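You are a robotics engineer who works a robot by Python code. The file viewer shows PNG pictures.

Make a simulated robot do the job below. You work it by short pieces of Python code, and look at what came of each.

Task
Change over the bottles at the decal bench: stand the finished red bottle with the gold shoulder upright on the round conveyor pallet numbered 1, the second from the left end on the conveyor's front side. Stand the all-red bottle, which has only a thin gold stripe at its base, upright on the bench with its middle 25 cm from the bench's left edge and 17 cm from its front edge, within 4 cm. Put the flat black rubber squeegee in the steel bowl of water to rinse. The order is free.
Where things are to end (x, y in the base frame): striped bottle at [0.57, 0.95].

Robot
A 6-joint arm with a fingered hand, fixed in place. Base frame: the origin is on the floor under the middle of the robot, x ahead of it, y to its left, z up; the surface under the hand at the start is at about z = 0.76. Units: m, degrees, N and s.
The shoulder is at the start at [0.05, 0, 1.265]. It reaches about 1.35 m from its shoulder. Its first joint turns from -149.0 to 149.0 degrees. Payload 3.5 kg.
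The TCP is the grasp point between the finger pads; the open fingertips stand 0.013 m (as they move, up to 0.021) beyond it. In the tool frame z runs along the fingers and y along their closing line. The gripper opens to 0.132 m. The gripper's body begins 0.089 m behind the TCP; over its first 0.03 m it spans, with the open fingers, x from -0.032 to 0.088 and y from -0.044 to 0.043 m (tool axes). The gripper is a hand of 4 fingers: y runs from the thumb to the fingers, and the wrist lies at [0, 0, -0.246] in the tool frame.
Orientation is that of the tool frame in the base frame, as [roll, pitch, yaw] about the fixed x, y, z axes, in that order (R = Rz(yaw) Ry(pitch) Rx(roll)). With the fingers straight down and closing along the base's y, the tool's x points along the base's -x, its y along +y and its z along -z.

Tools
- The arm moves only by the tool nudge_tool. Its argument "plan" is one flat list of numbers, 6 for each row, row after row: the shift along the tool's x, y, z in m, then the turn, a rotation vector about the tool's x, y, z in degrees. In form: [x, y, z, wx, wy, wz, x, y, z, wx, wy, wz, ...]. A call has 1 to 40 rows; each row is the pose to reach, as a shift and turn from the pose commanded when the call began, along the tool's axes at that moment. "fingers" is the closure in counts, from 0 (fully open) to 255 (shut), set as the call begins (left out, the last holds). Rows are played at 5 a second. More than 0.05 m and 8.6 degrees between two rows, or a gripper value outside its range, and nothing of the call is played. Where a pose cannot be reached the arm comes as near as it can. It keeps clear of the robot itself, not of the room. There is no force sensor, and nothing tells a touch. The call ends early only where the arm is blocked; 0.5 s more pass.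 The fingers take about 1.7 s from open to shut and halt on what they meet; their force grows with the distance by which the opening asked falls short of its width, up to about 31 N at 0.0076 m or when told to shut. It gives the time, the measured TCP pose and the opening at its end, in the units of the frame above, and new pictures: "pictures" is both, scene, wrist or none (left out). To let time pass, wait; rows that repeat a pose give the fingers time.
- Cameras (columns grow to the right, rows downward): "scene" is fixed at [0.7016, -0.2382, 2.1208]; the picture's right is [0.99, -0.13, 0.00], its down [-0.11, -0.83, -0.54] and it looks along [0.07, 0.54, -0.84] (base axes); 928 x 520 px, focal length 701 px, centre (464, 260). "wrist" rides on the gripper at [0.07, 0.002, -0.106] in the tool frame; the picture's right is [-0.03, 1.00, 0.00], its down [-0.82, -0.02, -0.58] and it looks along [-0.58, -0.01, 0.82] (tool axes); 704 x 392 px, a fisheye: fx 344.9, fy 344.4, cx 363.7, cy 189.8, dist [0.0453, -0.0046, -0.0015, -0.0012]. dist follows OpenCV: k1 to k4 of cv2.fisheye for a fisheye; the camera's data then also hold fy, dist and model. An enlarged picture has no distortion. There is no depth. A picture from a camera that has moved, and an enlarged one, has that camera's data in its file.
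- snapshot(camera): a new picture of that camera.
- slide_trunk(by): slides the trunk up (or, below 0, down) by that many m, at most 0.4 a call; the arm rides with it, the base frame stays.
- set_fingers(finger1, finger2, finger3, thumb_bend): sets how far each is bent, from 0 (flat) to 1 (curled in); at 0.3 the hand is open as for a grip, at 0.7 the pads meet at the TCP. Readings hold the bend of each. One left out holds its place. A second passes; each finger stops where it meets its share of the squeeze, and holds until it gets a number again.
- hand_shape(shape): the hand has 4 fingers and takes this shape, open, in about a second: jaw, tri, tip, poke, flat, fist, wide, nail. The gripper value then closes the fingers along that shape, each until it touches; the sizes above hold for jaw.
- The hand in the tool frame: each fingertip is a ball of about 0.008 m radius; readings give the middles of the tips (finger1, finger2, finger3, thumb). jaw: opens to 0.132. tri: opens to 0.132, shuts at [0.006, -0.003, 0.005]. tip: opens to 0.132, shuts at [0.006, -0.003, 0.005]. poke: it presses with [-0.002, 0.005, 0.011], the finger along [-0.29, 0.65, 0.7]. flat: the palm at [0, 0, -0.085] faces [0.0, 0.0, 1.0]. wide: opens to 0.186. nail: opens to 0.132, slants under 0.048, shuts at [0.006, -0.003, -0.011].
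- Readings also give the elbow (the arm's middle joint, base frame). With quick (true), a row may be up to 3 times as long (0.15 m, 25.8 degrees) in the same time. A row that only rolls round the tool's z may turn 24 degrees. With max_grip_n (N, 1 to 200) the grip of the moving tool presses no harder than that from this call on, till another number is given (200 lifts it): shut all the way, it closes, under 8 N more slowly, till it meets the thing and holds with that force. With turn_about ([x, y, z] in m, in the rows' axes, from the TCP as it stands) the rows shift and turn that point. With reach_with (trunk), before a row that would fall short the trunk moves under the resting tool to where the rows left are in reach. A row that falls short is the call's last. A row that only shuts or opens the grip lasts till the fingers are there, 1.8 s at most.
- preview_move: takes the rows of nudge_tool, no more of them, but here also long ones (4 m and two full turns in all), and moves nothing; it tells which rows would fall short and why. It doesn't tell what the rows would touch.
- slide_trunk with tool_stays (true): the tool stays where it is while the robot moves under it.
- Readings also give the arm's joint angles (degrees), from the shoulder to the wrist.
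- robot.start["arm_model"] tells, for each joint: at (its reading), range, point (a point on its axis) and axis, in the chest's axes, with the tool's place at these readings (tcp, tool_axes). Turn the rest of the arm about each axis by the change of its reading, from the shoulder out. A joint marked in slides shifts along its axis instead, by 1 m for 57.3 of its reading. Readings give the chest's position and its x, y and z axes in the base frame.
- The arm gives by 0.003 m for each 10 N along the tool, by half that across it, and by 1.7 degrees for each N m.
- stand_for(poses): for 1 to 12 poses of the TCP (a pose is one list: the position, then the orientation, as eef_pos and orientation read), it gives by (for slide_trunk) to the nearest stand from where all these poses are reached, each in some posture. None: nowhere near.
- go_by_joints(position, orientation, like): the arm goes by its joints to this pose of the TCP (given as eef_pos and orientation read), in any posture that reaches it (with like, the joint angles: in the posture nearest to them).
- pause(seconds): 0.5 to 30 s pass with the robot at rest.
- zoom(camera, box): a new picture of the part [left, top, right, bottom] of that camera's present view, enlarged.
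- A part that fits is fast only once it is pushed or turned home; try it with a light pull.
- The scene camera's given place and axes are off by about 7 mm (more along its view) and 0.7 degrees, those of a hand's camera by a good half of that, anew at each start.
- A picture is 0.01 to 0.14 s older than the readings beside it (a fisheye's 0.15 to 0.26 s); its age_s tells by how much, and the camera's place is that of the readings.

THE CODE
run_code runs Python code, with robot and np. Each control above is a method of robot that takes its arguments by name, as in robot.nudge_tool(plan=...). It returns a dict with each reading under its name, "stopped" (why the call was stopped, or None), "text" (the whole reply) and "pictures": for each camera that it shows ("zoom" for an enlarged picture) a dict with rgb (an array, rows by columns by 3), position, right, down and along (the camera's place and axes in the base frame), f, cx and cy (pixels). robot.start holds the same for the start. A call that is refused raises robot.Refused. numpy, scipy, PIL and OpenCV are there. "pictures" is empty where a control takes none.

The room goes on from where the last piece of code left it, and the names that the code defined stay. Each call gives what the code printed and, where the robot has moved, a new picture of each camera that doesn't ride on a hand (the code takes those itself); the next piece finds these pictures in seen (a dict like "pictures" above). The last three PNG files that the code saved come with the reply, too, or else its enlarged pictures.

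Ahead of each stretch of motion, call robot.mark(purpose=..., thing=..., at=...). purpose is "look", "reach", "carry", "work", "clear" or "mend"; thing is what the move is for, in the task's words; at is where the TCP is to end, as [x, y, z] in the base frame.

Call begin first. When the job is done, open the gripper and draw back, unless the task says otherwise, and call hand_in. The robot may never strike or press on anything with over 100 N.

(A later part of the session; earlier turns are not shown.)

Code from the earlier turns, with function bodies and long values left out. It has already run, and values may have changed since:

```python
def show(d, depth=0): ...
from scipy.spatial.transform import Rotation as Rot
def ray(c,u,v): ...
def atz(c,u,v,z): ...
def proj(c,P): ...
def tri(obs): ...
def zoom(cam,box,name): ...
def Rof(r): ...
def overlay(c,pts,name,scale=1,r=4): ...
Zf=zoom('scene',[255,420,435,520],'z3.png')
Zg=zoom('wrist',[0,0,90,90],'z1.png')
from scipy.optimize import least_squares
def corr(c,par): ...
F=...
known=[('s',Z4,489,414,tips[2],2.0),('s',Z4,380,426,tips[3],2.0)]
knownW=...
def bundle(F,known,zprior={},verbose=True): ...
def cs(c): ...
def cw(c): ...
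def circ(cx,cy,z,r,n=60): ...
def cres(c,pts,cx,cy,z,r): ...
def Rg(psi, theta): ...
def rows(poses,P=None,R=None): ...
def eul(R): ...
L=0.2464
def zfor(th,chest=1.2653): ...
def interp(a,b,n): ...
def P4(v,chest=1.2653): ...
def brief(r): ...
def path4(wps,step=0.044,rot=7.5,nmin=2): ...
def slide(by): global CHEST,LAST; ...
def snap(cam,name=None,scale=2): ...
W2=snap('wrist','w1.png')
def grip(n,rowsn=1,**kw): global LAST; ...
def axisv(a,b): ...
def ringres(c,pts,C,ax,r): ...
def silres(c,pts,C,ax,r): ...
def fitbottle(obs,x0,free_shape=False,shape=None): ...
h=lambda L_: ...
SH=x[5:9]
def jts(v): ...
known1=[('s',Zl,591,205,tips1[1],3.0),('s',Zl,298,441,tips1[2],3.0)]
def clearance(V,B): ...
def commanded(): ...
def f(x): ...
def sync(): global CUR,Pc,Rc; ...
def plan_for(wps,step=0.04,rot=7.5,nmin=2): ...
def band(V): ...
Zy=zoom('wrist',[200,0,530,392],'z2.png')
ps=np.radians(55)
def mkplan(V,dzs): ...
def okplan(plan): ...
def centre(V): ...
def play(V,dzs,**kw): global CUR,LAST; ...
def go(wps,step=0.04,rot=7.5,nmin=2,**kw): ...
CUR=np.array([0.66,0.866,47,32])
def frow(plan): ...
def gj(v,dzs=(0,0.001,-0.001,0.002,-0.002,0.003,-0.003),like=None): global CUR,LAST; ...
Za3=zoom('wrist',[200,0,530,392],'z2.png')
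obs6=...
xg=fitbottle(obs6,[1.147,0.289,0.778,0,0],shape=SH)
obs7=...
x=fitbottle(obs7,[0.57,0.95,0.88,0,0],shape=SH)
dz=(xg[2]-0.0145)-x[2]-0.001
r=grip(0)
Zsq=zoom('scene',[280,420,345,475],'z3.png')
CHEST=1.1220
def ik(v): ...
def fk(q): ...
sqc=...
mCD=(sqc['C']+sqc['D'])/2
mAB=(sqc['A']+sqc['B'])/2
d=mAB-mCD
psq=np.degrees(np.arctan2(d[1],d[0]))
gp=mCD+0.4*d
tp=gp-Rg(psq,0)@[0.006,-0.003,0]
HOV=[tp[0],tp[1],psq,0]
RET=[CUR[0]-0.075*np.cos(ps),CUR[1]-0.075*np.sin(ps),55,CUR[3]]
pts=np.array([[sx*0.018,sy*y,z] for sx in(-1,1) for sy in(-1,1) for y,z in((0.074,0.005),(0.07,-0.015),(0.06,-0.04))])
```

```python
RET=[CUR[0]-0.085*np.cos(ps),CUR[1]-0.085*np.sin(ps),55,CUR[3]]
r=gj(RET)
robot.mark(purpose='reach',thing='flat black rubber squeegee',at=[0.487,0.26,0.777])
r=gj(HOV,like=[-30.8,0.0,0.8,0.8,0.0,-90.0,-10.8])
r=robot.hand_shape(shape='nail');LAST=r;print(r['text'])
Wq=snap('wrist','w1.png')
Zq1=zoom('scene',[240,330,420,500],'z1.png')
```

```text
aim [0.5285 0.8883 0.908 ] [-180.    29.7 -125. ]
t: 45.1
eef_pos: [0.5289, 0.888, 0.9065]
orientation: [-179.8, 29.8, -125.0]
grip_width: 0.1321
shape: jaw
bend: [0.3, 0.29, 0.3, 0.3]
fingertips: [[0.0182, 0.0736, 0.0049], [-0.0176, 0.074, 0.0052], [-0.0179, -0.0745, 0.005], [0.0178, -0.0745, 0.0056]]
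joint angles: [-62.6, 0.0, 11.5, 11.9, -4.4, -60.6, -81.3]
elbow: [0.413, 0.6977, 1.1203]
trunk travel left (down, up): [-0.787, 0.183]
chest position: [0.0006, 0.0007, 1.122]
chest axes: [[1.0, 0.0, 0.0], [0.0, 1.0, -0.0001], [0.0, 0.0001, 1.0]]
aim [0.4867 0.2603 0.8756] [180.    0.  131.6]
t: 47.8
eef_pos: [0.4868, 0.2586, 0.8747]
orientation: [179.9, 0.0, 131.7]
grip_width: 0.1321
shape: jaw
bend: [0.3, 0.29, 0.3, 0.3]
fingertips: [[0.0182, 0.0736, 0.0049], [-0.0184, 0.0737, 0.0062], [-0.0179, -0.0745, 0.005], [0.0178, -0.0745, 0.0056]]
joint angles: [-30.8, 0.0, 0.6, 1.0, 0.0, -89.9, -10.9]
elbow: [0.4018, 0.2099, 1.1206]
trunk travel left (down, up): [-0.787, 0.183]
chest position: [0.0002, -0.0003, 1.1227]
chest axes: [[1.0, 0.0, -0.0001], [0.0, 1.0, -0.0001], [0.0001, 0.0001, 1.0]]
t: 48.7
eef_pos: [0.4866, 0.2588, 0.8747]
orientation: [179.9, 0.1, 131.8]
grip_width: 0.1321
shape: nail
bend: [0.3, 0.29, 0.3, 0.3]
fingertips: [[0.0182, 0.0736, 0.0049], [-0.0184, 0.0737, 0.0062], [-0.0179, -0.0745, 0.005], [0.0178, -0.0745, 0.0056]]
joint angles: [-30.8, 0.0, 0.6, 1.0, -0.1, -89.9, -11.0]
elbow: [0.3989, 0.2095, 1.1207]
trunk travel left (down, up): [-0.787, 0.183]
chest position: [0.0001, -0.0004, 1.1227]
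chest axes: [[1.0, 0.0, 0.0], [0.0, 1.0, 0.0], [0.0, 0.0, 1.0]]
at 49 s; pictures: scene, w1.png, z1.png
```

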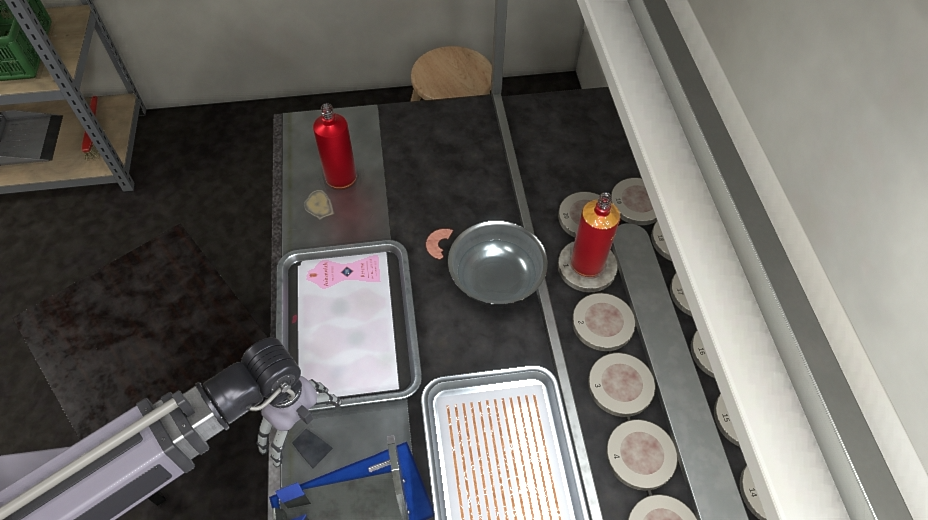

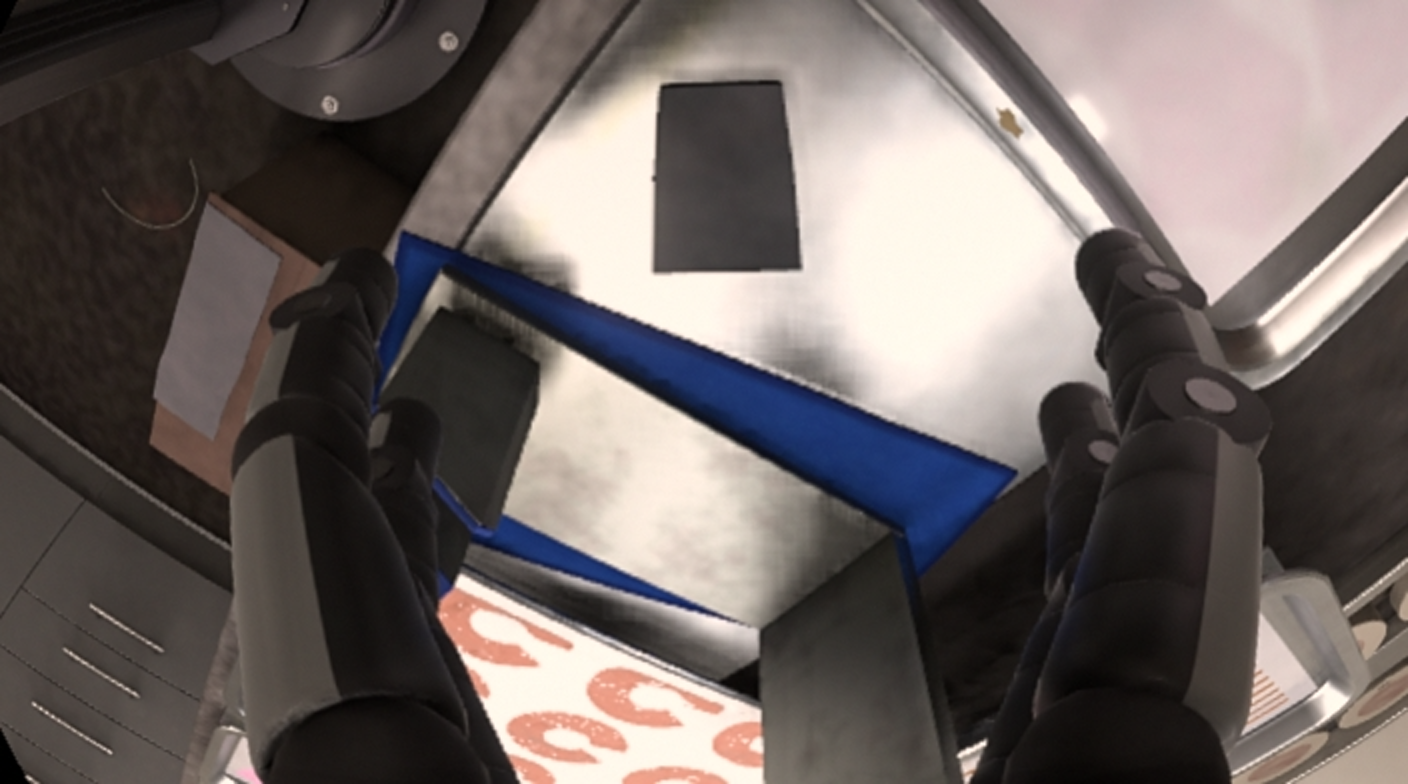

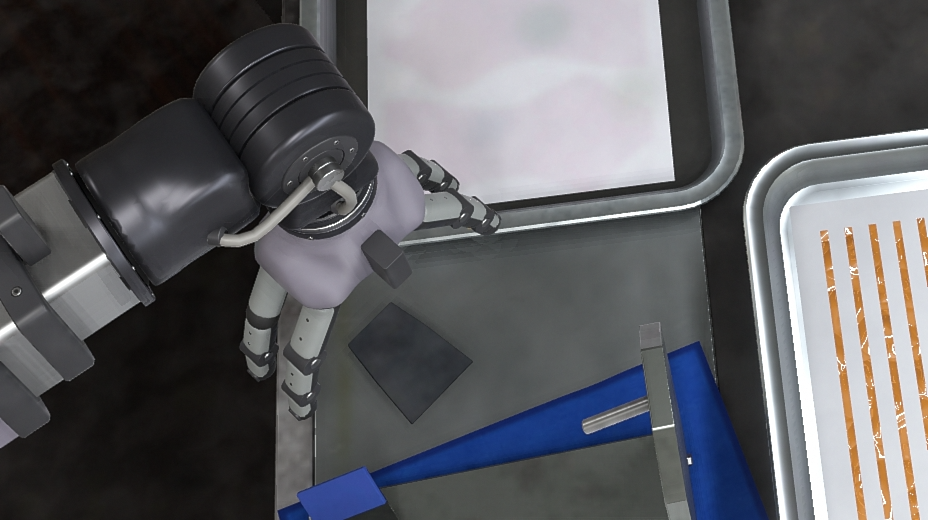

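```python
Zq2=zoom('wrist',[300,20,430,150],'z1.png')
Zq3=zoom('wrist',[180,30,540,300],'z2.png')
print({k:v for k,v in Zq2.items() if k!='rgb'})
```

```text
{'position': array([0.4422, 0.3135, 0.9816]), 'right': array([0.7628, 0.6468, 0.0007]), 'down': array([ 0.5268, -0.6218,  0.5795]), 'along': array([ 0.3751, -0.4416, -0.815 ]), 'f': 1672.7, 'cx': 344.8, 'cy': 898.2, 'age_s': 0.185}
at 49 s; pictures: z1.png, z2.png
```

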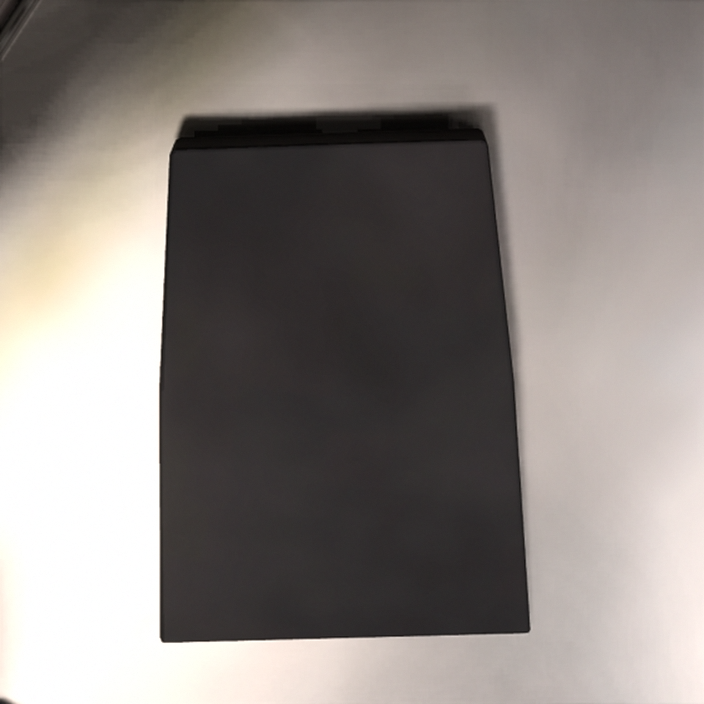

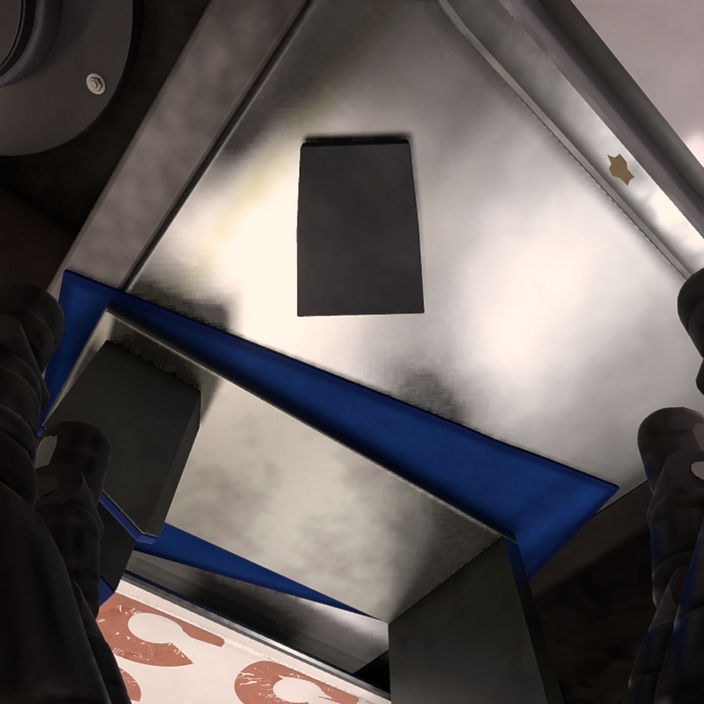

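```python
F['sqA']=[('s',Zsq,657,267),('w',Zg,181,282),('w',Zq2,529,631)]
F['sqB']=[('s',Zsq,469,460),('w',Zg,32,156),('w',Zq2,161,641)]
F['sqC']=[('s',Zsq,404,83),('w',Zg,149,92),('w',Zq2,486,141)]
F['sqD']=[('s',Zsq,271,215),('w',Zq2,171,151)]
F['spot']=F['spot']+[('w',Zq3,621,169)]
F['blue1']=F['blue1']+[('w',Zq3,618,486)]
F['blue3']=[('s',Zf,72,401),('w',Zq3,64,270)]
F['vb1']=[('s',Zf,218,327),('w',W2,145/2,165/2),('w',Zq3,148,540)]
PAR,PT=bundle(F,known+knownW+known1,{},verbose=True)
Rm=Rof(LAST);Pm=np.array(LAST['eef_pos'])
for n in 'ABCD': print(n,Rm.T@(PT['sq'+n]-Pm))
for n,(u,v,z) in dict(A=(529,631,0.764),B=(161,641,0.764),C=(486,141,0.769),D=(171,151,0.769),Cb=(480,129,0.763),Db=(177,139,0.763),mR=(513,380,0.768),mL=(160,385,0.768)).items(): print(n,Rm.T@(atz(cw(Zq2),u,v,z)-Pm))
```

```text
scene [ 0.0053  0.0007 -0.005 ] [ 0.8189  0.6903 -0.028 ] wrist [-0.0024 -0.002  -0.0028] [ 0.2101 -0.0758  0.1324]
dec1 [0.8339 0.749  0.7594] [ 0.2 -0.4 -0.3 -0.4]
dec2 [0.8197 0.725  0.7598] [ 0. -0. -0. -0.]
dec3 [0.8049 0.6933 0.7608] [-0.1  0.1  0.1  0.1]
dec4 [0.7919 0.669  0.7609] [-0.3  0.3  0.2  0.5]
n20 [1.11   0.7435 0.7764] [ 0.3  0.6  0.1 -0.1  0.   0.4  0.2 -0. ]
n2 [1.077  0.4513 0.7777] [ 0.  -0.1 -0.1 -0.1]
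n19 [1.248  0.7703 0.777 ] [-0.   0.2  0.2  0.1]
n18 [1.3181 0.648  0.7776] [ 0.  -0.1 -0.2 -0.1]
n17 [1.3175 0.4982 0.7767] [-0.3  0.5  0.2 -0.8 -0.3  0.7  0.1  0.3]
c20 [1.1626 0.7432 0.7762] [ 0.  -0.1 -0.1 -0.1]
c2 [1.1296 0.4511 0.7767] [-0.1  0.1  0.1  0.1]
str1 [0.7615 0.2762 0.8383] [ 0.4 -0.1 -0.1 -0.4]
str6 [0.839  0.2762 0.8383] [ 0.5 -0.2 -0.2 -0.6]
str11 [0.9162 0.2759 0.8386] [ 0.1 -0.1 -0.1 -0.2]
blue1 [0.6745 0.2423 0.7622] [ 0.   0.1  0.2 -0.3  0.1  0.2]
paper [0.4634 0.3566 0.764 ] [ 0.3  0.1  0.1 -0.1]
spot [0.5341 0.3348 0.7814] [-0.4 -0.4 -0.6  1.3 -0.3 -0.5]
diam [0.5759 0.66   0.7652] [-1.  -0.2 -0.3  0.8]
pinkA [0.651  0.6978 0.7631] [ 0.3 -0.  -0.  -0.3]
pinkB [0.6507 0.6225 0.7654] [-0.5  0.   0.   0.7]
sqA [0.5284 0.2492 0.762 ] [-0.1 -0.2 -0.4  0.7 -0.2 -0.5]
sqB [0.4887 0.2135 0.7623] [ 0.   0.1 -0.1  0.1  0.1 -0.2]
sqC [0.4775 0.2942 0.768 ] [-0.4 -0.1 -0.9  1.8 -0.1 -1. ]
bolt1 [0.6618 0.1649 0.768 ] [ 0.6 -0.1 -0.  -0.7]
bolt2 [0.6649 0.105  0.768 ] [ 0.7 -0.1 -0.  -0.9]
n16 [1.3172 0.3485 0.7758] [ 0.1 -0.2 -0.   0.3  0.1 -0.5]
str12 [0.9315 0.2751 0.8385] [-0.3  1.4  1.7  0.3]
lipG [0.6003 0.246  1.0019] [-3.2  0.8  1.   0.1]
rodtip [0.6136 0.1324 0.9626] [-0.5  0.2  0.6  0. ]
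sqD [0.4498 0.2689 0.7683] [-0.1  0.1  0.1  0. ]
blue3 [0.4051 0.1704 0.7635] [ 0.3 -0.  -0.2 -0.1]
vb1 [0.4761 0.1609 0.8566] [ 1.6 -0.6  0.6 -0.  -5.6 -0.3]
k0 None [ 0.1 -1.8]
k1 None [ 0.3 -2. ]
k2 None [0.9 1.4]
k3 None [0.2 0.8]
k4 None [1.3 0.3]
k5 None [1.2 1.1]
k6 None [ 0.4 -0.6]
k7 None [-0.1 -0.5]
A [-0.0348  0.0245  0.1128]
B [-0.0349 -0.0288  0.1124]
C [0.0326 0.0166 0.1067]
D [ 0.0323 -0.0209  0.1063]
A [-0.0341  0.0244  0.1108]
B [-0.0342 -0.0286  0.1107]
C [0.0324 0.0166 0.1057]
D [ 0.0324 -0.0208  0.1056]
Cb [0.0327 0.0163 0.1117]
Db [ 0.0326 -0.0206  0.1116]
mR [0.0035 0.0207 0.1067]
mL [ 0.0042 -0.0249  0.1066]
at 49 s; pictures: none, as the robot has not moved
```

```python
print(robot.preview_move(plan=[0.]*6)['text'])
r=grip(149,max_grip_n=5);print(r['text'])
Wq=snap('wrist','w1.png')
Zq1=zoom('scene',[250,370,370,480],'z1.png')
```

```text
every row is in reach
fingertips at the last pose, as now bent (base frame): [[0.53, 0.323, 0.87], [0.554, 0.296, 0.869], [0.443, 0.198, 0.87], [0.419, 0.225, 0.87]]
{'t': 50.7, 'eef_pos': [0.4866, 0.2588, 0.8747], 'orientation': [179.9, 0.1, 131.8], 'grip_width': 0.0545, 'bend': [0.57, 0.57, 0.57, 0.4], 'joint angles': [-30.8, 0.0, 0.6, 1.0, -0.1, -89.9, -11.0], 'chest position': [0.0001, -0.0004, 1.1227], 'stopped': None}
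[[0.018, 0.0339, -0.0059], [-0.0181, 0.0339, -0.0065], [-0.018, -0.0336, -0.0071], [0.0184, -0.0342, -0.0051]]
t: 50.7
eef_pos: [0.4866, 0.2588, 0.8747]
orientation: [179.9, 0.1, 131.8]
grip_width: 0.0545
shape: nail
bend: [0.57, 0.57, 0.57, 0.4]
fingertips: [[0.018, 0.0339, -0.0059], [-0.0181, 0.0339, -0.0065], [-0.018, -0.0336, -0.0071], [0.0184, -0.0342, -0.0051]]
joint angles: [-30.8, 0.0, 0.6, 1.0, -0.1, -89.9, -11.0]
elbow: [0.3989, 0.2095, 1.1207]
joints allow a turn about the tool's z of: [180.0, -160.0]
trunk travel left (down, up): [-0.787, 0.183]
chest position: [0.0001, -0.0004, 1.1227]
chest axes: [[1.0, 0.0, 0.0], [0.0, 1.0, 0.0], [0.0, 0.0, 1.0]]
at 51 s; pictures: scene, w1.png, z1.png
```

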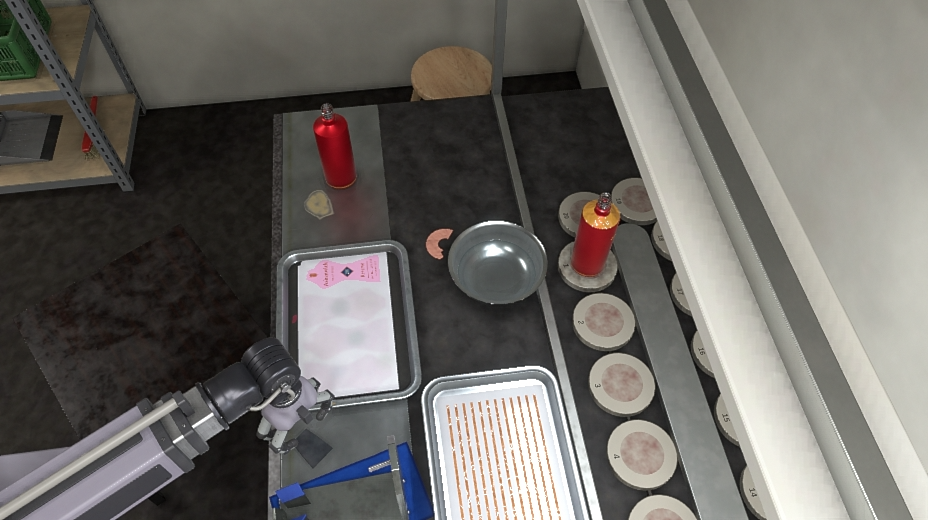

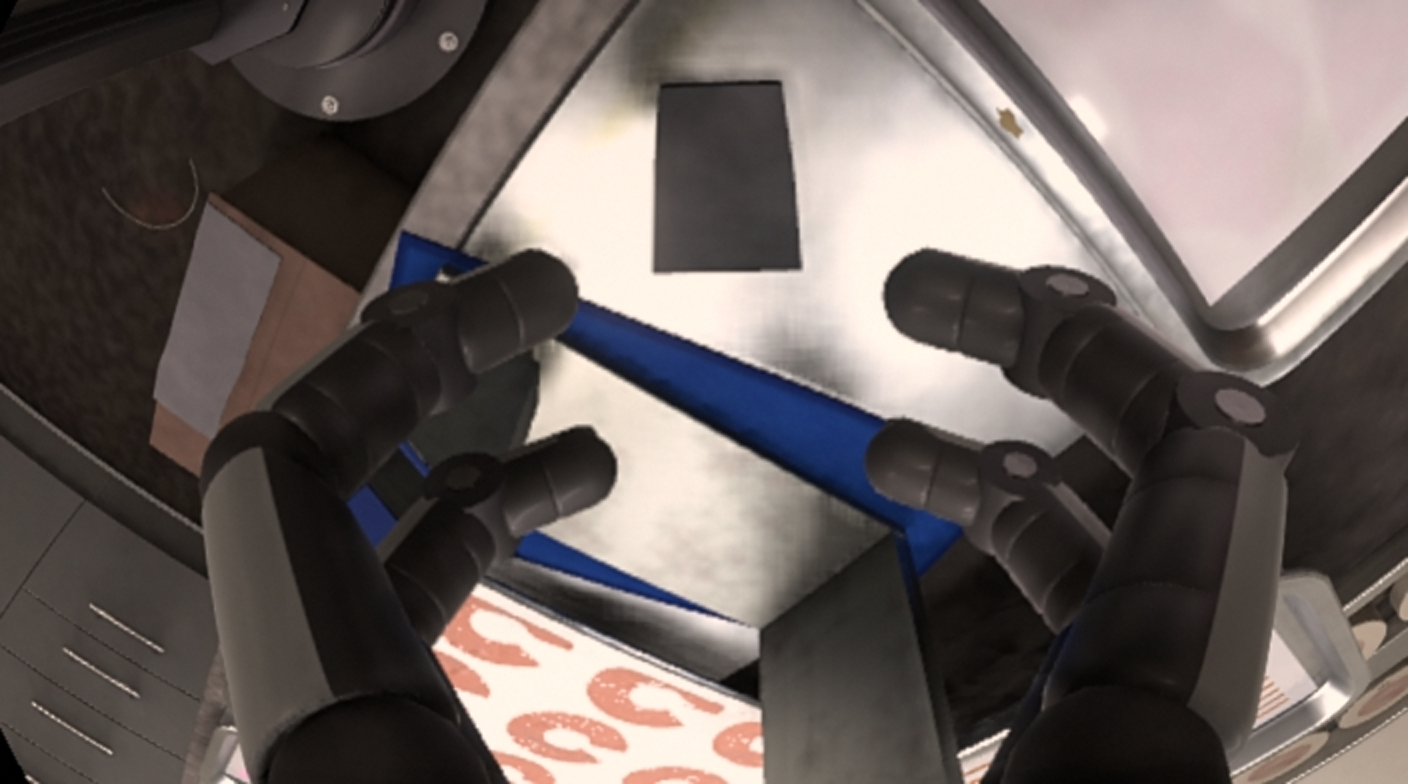

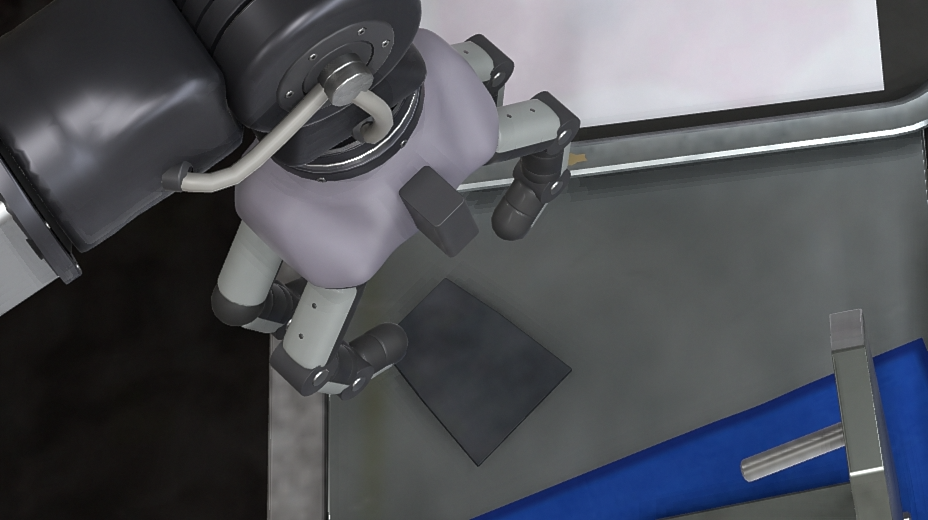

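```python
Rm=Rof(LAST);Pm=np.array(LAST['eef_pos'])
def toolplane(c,u,v,x):
    d=Rm.T@ray(c,u,v);o=Rm.T@(c['position']-Pm);return o+d*(x-o[0])/d[0]
for n,(u,v,x) in dict(dip=(1067,286,0.027),pip=(1240,404,0.027),tip=(930,295,0.018),dip2=(1020,465,-0.009),dipL=(410,303,0.027),nail=(928,248,0.018),inner=(884,295,0.018)).items(): print(n,toolplane(cw(Wq),u/2,v/2,x))
for u,v in [(440,8),(500,85),(600,190),(690,277)]: print('rim outer (wrist)',atz(cw(Zq3),u,v,0.779),atz(cw(Zq3),u,v,0.762))
for u,v in [(480,190),(600,175),(700,162),(850,142)]: print('rim outer (scene)',atz(cs(Zq1),u,v,0.779))
Zq4=zoom('wrist',[420,100,660,260],'z2.png')
```

```text
dip [ 0.027   0.0526 -0.0189]
pip [ 0.027   0.065  -0.0501]
tip [ 0.018   0.0346 -0.0053]
dip2 [-0.009   0.0522 -0.0201]
dipL [ 0.027  -0.0495 -0.0193]
nail [0.018  0.0392 0.0144]
inner [ 0.018   0.0264 -0.0051]
rim outer (wrist) [0.4576 0.3276 0.779 ] [0.4593 0.3287 0.762 ]
rim outer (wrist) [0.4858 0.3255 0.779 ] [0.4898 0.3265 0.762 ]
rim outer (wrist) [0.5357 0.3263 0.779 ] [0.5439 0.3273 0.762 ]
rim outer (wrist) [0.5876 0.3287 0.779 ] [0.6    0.3299 0.762 ]
rim outer (scene) [0.4947 0.3269 0.779 ]
rim outer (scene) [0.5455 0.3267 0.779 ]
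rim outer (scene) [0.5882 0.3267 0.779 ]
rim outer (scene) [0.6525 0.3271 0.779 ]
at 51 s; pictures: z2.png
```

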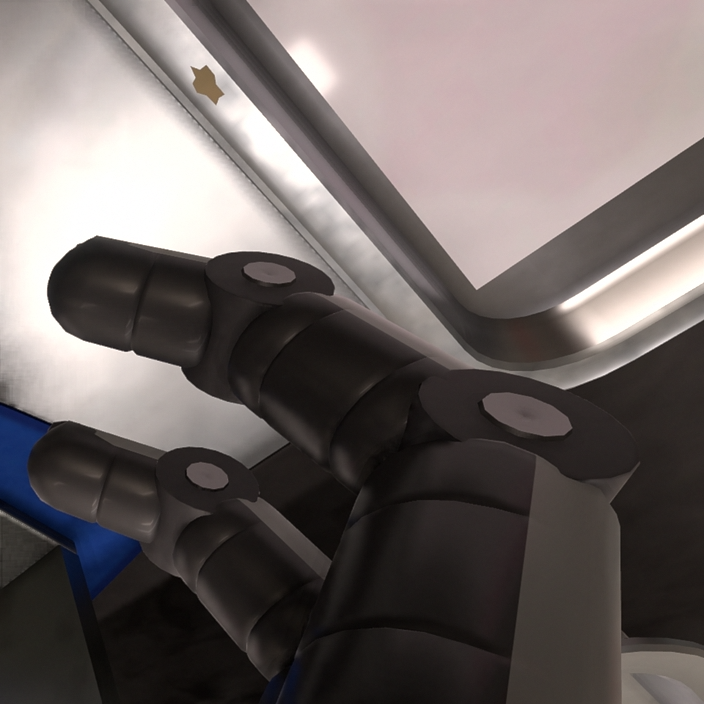

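```python
plan=[0.002,-0.001,0,0,0,0, 0.004,-0.002,0,0,0,0]
print(robot.preview_move(plan=plan)['text'])
r=robot.nudge_tool(plan=plan,fingers=142);LAST=r;print(r['text'])
CUR=np.array([r['eef_pos'][0],r['eef_pos'][1],psq,0])
assert not any('reach' in k for k in r)
r=slide(0.7625-0.8752);print(r['fingertips'])
Wr=snap('wrist','w1.png')
Zr1=zoom('scene',[260,390,370,490],'z1.png')
```

```text
every row is in reach
fingertips at the last pose, as now bent (base frame): [[0.496, 0.298, 0.881], [0.52, 0.271, 0.881], [0.469, 0.226, 0.882], [0.444, 0.252, 0.88]]
t: 51.4
eef_pos: [0.4839, 0.2617, 0.8754]
orientation: [179.9, 0.1, 131.8]
grip_width: 0.058
shape: nail
bend: [0.54, 0.54, 0.54, 0.4]
fingertips: [[0.019, 0.0369, -0.0035], [-0.018, 0.0375, -0.0042], [-0.0184, -0.0369, -0.0043], [0.0179, -0.0365, -0.0039]]
joint angles: [-31.2, 0.0, 0.6, 0.9, -0.1, -89.9, -10.5]
elbow: [0.3983, 0.2135, 1.1201]
joints allow a turn about the tool's z of: [180.0, -160.0]
trunk travel left (down, up): [-0.787, 0.183]
chest position: [0.0001, -0.0004, 1.1227]
chest axes: [[1.0, 0.0, 0.0], [0.0, 1.0, 0.0], [0.0, 0.0, 1.0]]
aim z 0.7629000000000001
{'t': 53.4, 'eef_pos': [0.4826, 0.2618, 0.765], 'orientation': [179.8, 0.1, 131.8], 'grip_width': 0.0581, 'bend': [0.54, 0.54, 0.54, 0.4], 'joint angles': [-31.2, 0.0, 0.5, 0.9, -0.1, -89.8, -10.6], 'chest position': [-0.001, 0.0, 1.0111], 'stopped': 'the arm was blocked; the commanded pose is now the measured one'}
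[[0.019, 0.0369, -0.0035], [-0.018, 0.0375, -0.0042], [-0.0184, -0.0369, -0.0043], [0.018, -0.0376, -0.0048]]
at 53 s; pictures: scene, w1.png, z1.png
```

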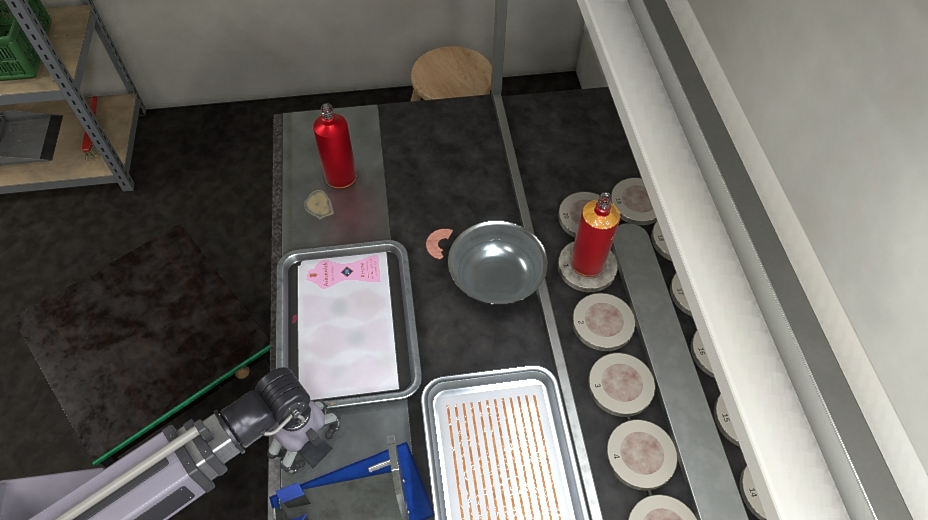

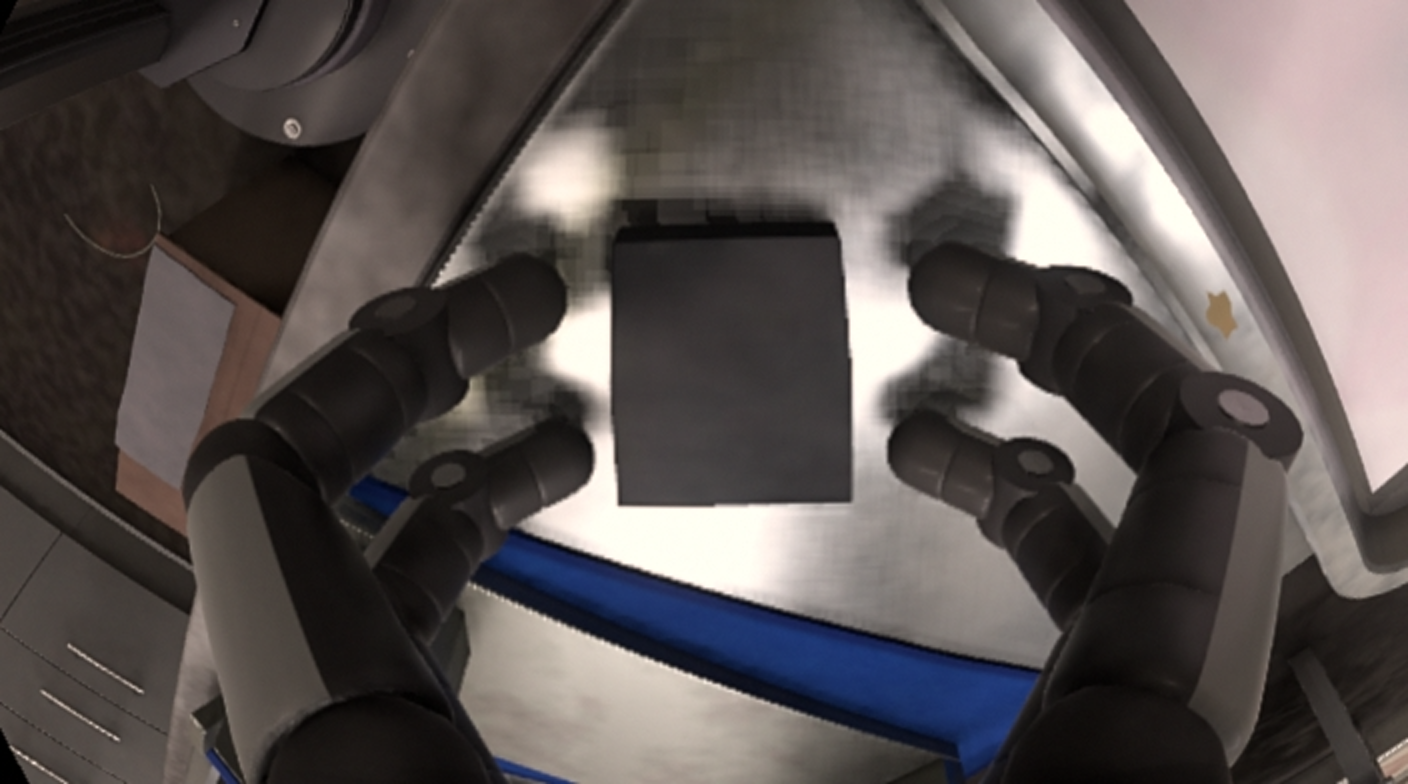

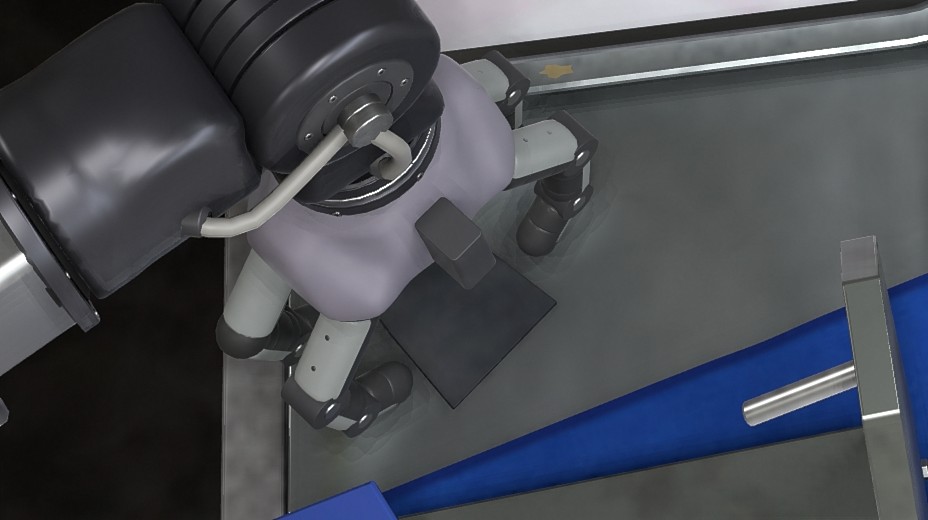

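```python
print(robot.preview_move(plan=[0.]*6)['text'])
r=grip(162,max_grip_n=5);print(r['text'])
Wr=snap('wrist','w1.png')
Zr2=zoom('wrist',[240,90,500,280],'z1.png')
```

```text
every row is in reach
fingertips at the last pose, as now bent (base frame): [[0.499, 0.3, 0.769], [0.523, 0.273, 0.769], [0.467, 0.224, 0.769], [0.443, 0.251, 0.77]]
{'t': 54.7, 'eef_pos': [0.4826, 0.2618, 0.7647], 'orientation': [179.9, 0.1, 131.8], 'grip_width': 0.0476, 'bend': [0.6, 0.6, 0.6, 0.43], 'joint angles': [-31.2, 0.0, 0.5, 0.9, -0.1, -89.9, -10.6], 'chest position': [-0.0007, 0.0001, 1.0109], 'stopped': None}
[[0.0184, 0.0317, -0.0102], [-0.0184, 0.0311, -0.0091], [-0.0177, -0.0315, -0.0099], [0.0184, -0.0305, -0.0103]]
t: 54.7
eef_pos: [0.4826, 0.2618, 0.7647]
orientation: [179.9, 0.1, 131.8]
grip_width: 0.0476
shape: nail
bend: [0.6, 0.6, 0.6, 0.43]
fingertips: [[0.0184, 0.0317, -0.0102], [-0.0184, 0.0311, -0.0091], [-0.0177, -0.0315, -0.0099], [0.0184, -0.0305, -0.0103]]
joint angles: [-31.2, 0.0, 0.5, 0.9, -0.1, -89.9, -10.6]
elbow: [0.3983, 0.2081, 1.0101]
joints allow a turn about the tool's z of: [180.0, -160.0]
trunk travel left (down, up): [-0.676, 0.294]
chest position: [-0.0007, 0.0001, 1.0109]
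chest axes: [[1.0, 0.0, 0.0], [0.0, 1.0, 0.0], [0.0, 0.0, 1.0]]
at 55 s; pictures: scene, w1.png, z1.png
```

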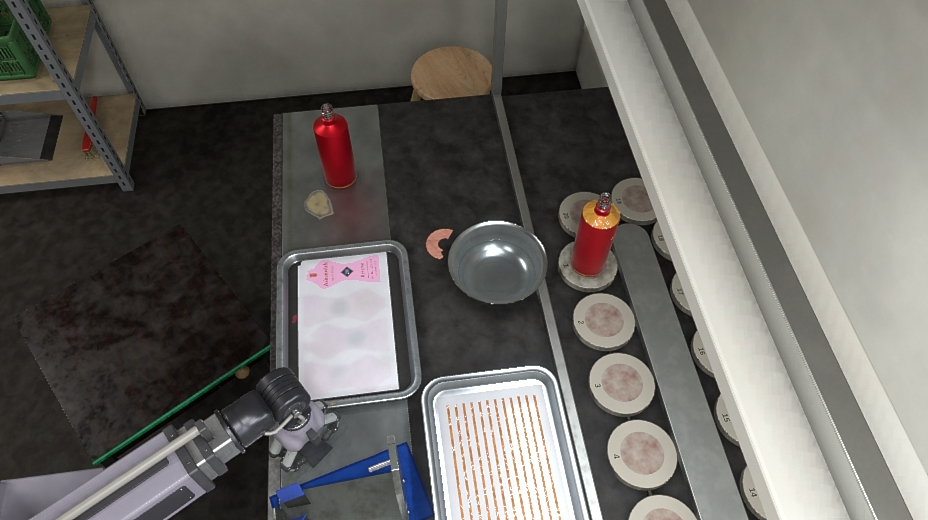

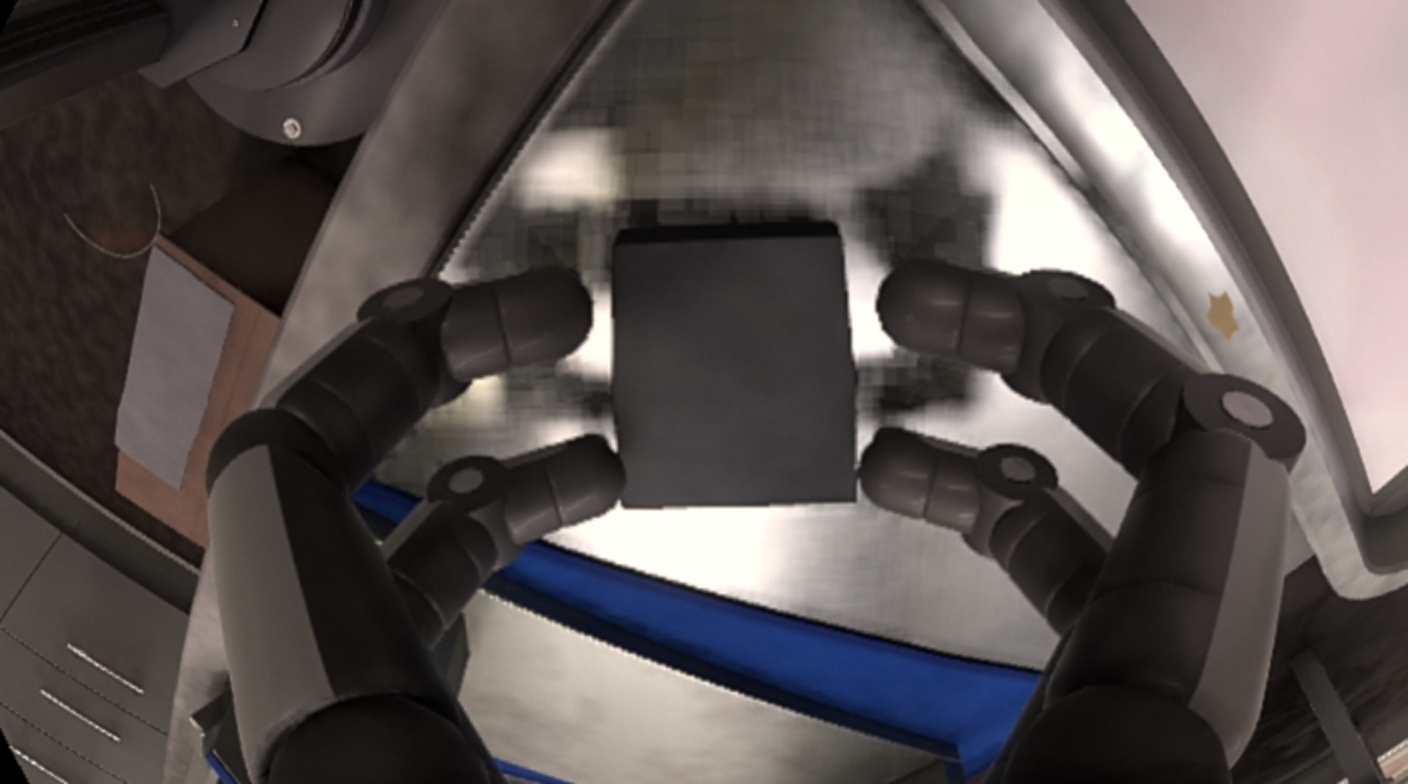

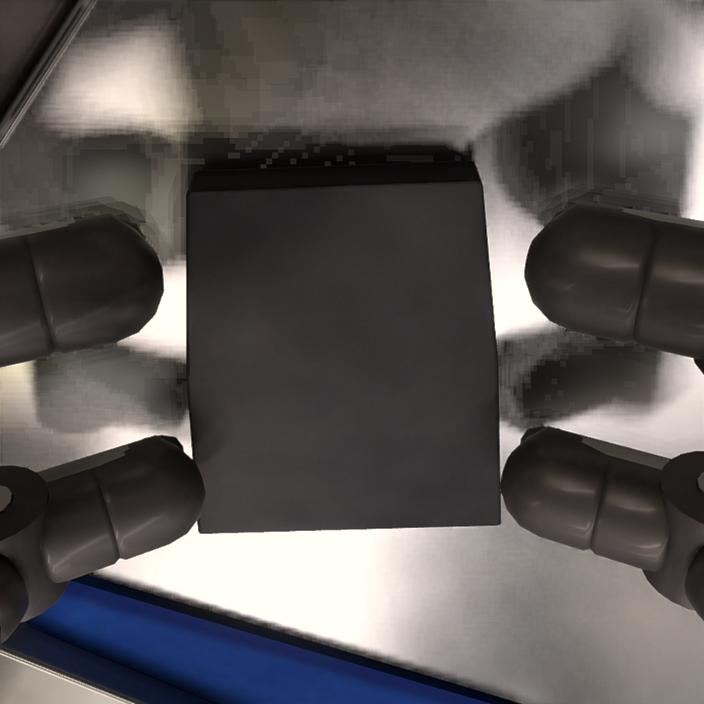

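```python
CHEST=1.0109
r=slide(-0.005);print(r['fingertips'])
Zr3=zoom('wrist',[240,90,500,280],'z2.png')
r=grip(255,max_grip_n=5);print(r['text'])
Wr=snap('wrist','w1.png')
Zr2=zoom('wrist',[240,90,500,280],'z1.png')
```

```text
aim z 0.7595000000000001
{'t': 55.4, 'eef_pos': [0.4833, 0.2635, 0.7605], 'orientation': [179.9, 0.1, 131.8], 'grip_width': 0.0486, 'bend': [0.59, 0.59, 0.59, 0.41], 'joint angles': [-31.2, 0.0, 0.5, 0.9, -0.1, -89.9, -10.6], 'chest position': [-0.0001, 0.0002, 1.0069], 'stopped': None}
[[0.0179, 0.0328, -0.0104], [-0.018, 0.0321, -0.0115], [-0.0177, -0.0317, -0.0102], [0.0177, -0.0324, -0.0103]]
{'t': 56.5, 'eef_pos': [0.4834, 0.2635, 0.7608], 'orientation': [179.9, 0.1, 131.8], 'grip_width': 0.0392, 'bend': [0.65, 0.61, 0.61, 0.47], 'joint angles': [-31.2, 0.0, 0.5, 0.9, -0.1, -89.9, -10.5], 'chest position': [-0.0002, 0.0002, 1.0071], 'stopped': None}
[[0.0182, 0.0251, -0.0108], [-0.0176, 0.0292, -0.011], [-0.018, -0.0288, -0.0113], [0.0185, -0.028, -0.011]]
t: 56.5
eef_pos: [0.4834, 0.2635, 0.7608]
orientation: [179.9, 0.1, 131.8]
grip_width: 0.0392
shape: nail
bend: [0.65, 0.61, 0.61, 0.47]
fingertips: [[0.0182, 0.0251, -0.0108], [-0.0176, 0.0292, -0.011], [-0.018, -0.0288, -0.0113], [0.0185, -0.028, -0.011]]
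joint angles: [-31.2, 0.0, 0.5, 0.9, -0.1, -89.9, -10.5]
elbow: [0.3964, 0.2095, 1.0107]
joints allow a turn about the tool's z of: [180.0, -160.0]
trunk travel left (down, up): [-0.671, 0.299]
chest position: [-0.0002, 0.0002, 1.0071]
chest axes: [[1.0, 0.0, 0.0001], [0.0, 1.0, 0.0], [-0.0001, 0.0, 1.0]]
at 56 s; pictures: scene, z2.png, w1.png, z1.png
```

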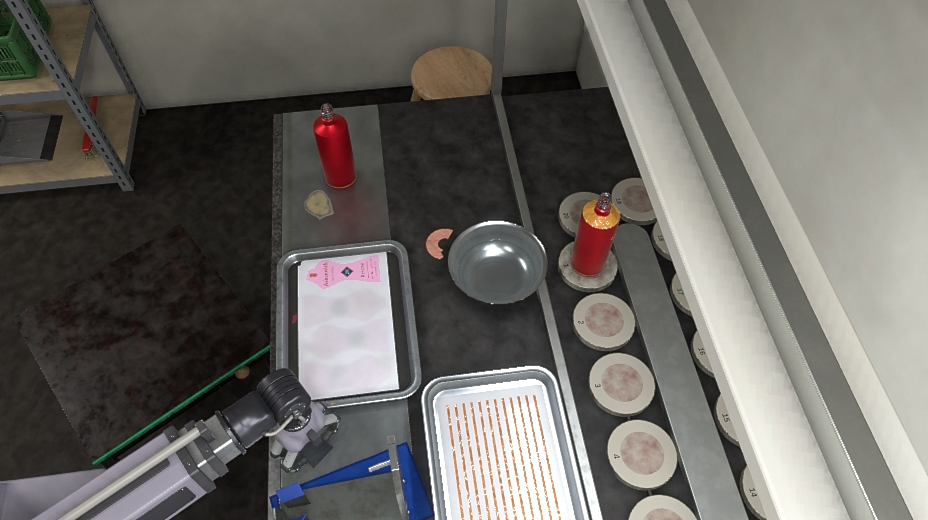

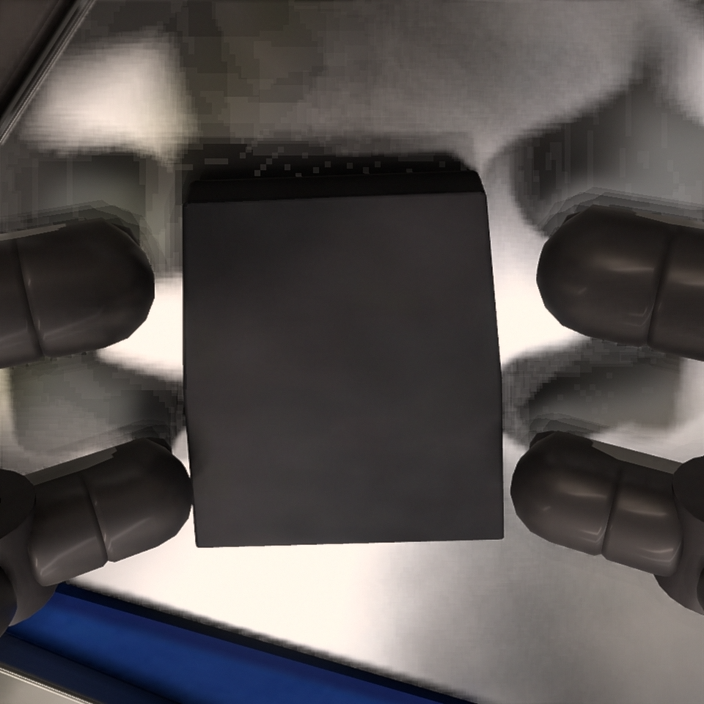

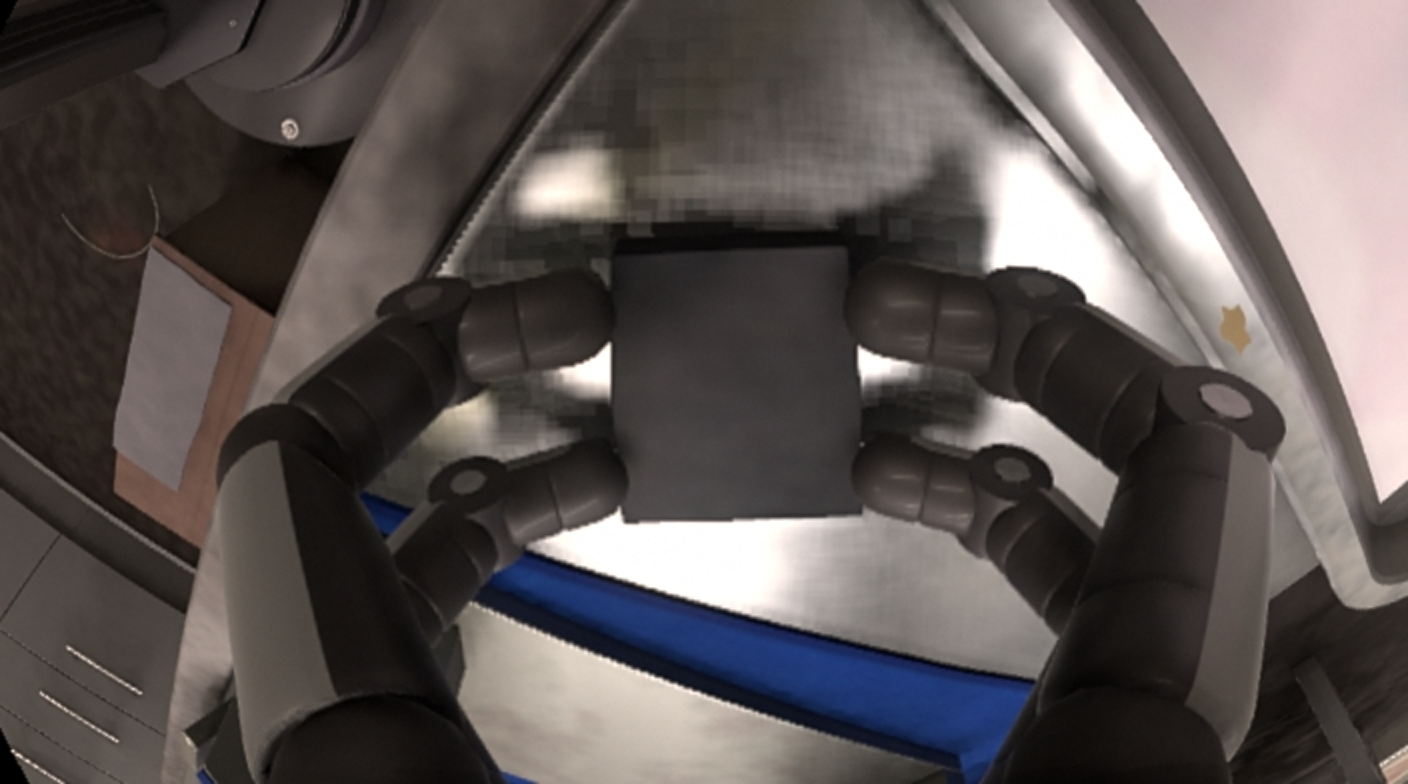

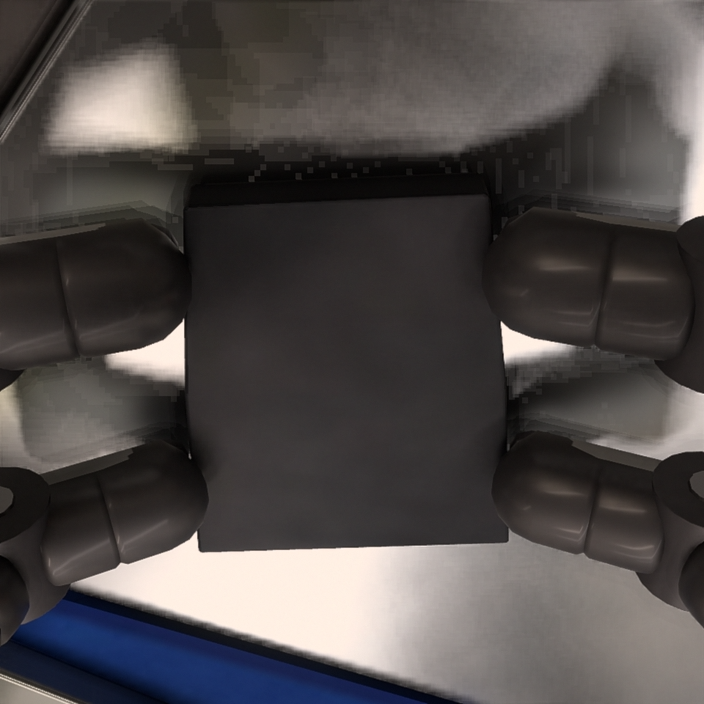

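```python
robot.mark(purpose='carry',thing='flat black rubber squeegee',at=[0.915,0.597,0.81])
CHEST=1.0069
r=slide(0.016);print(r['fingertips'])
Wr=snap('wrist','w1.png')
Zr4=zoom('wrist',[240,90,500,280],'z1.png')
```

```text
aim z 0.7765
{'t': 57.1, 'eef_pos': [0.4825, 0.2628, 0.775], 'orientation': [179.9, 0.1, 131.8], 'grip_width': 0.0391, 'bend': [0.65, 0.61, 0.61, 0.47], 'joint angles': [-31.2, 0.0, 0.5, 0.9, -0.1, -89.9, -10.6], 'chest position': [0.0012, -0.0003, 1.0217], 'stopped': None}
[[0.0182, 0.0251, -0.0108], [-0.0182, 0.029, -0.0103], [-0.018, -0.0288, -0.0113], [0.0185, -0.028, -0.011]]
at 57 s; pictures: scene, w1.png, z1.png
```

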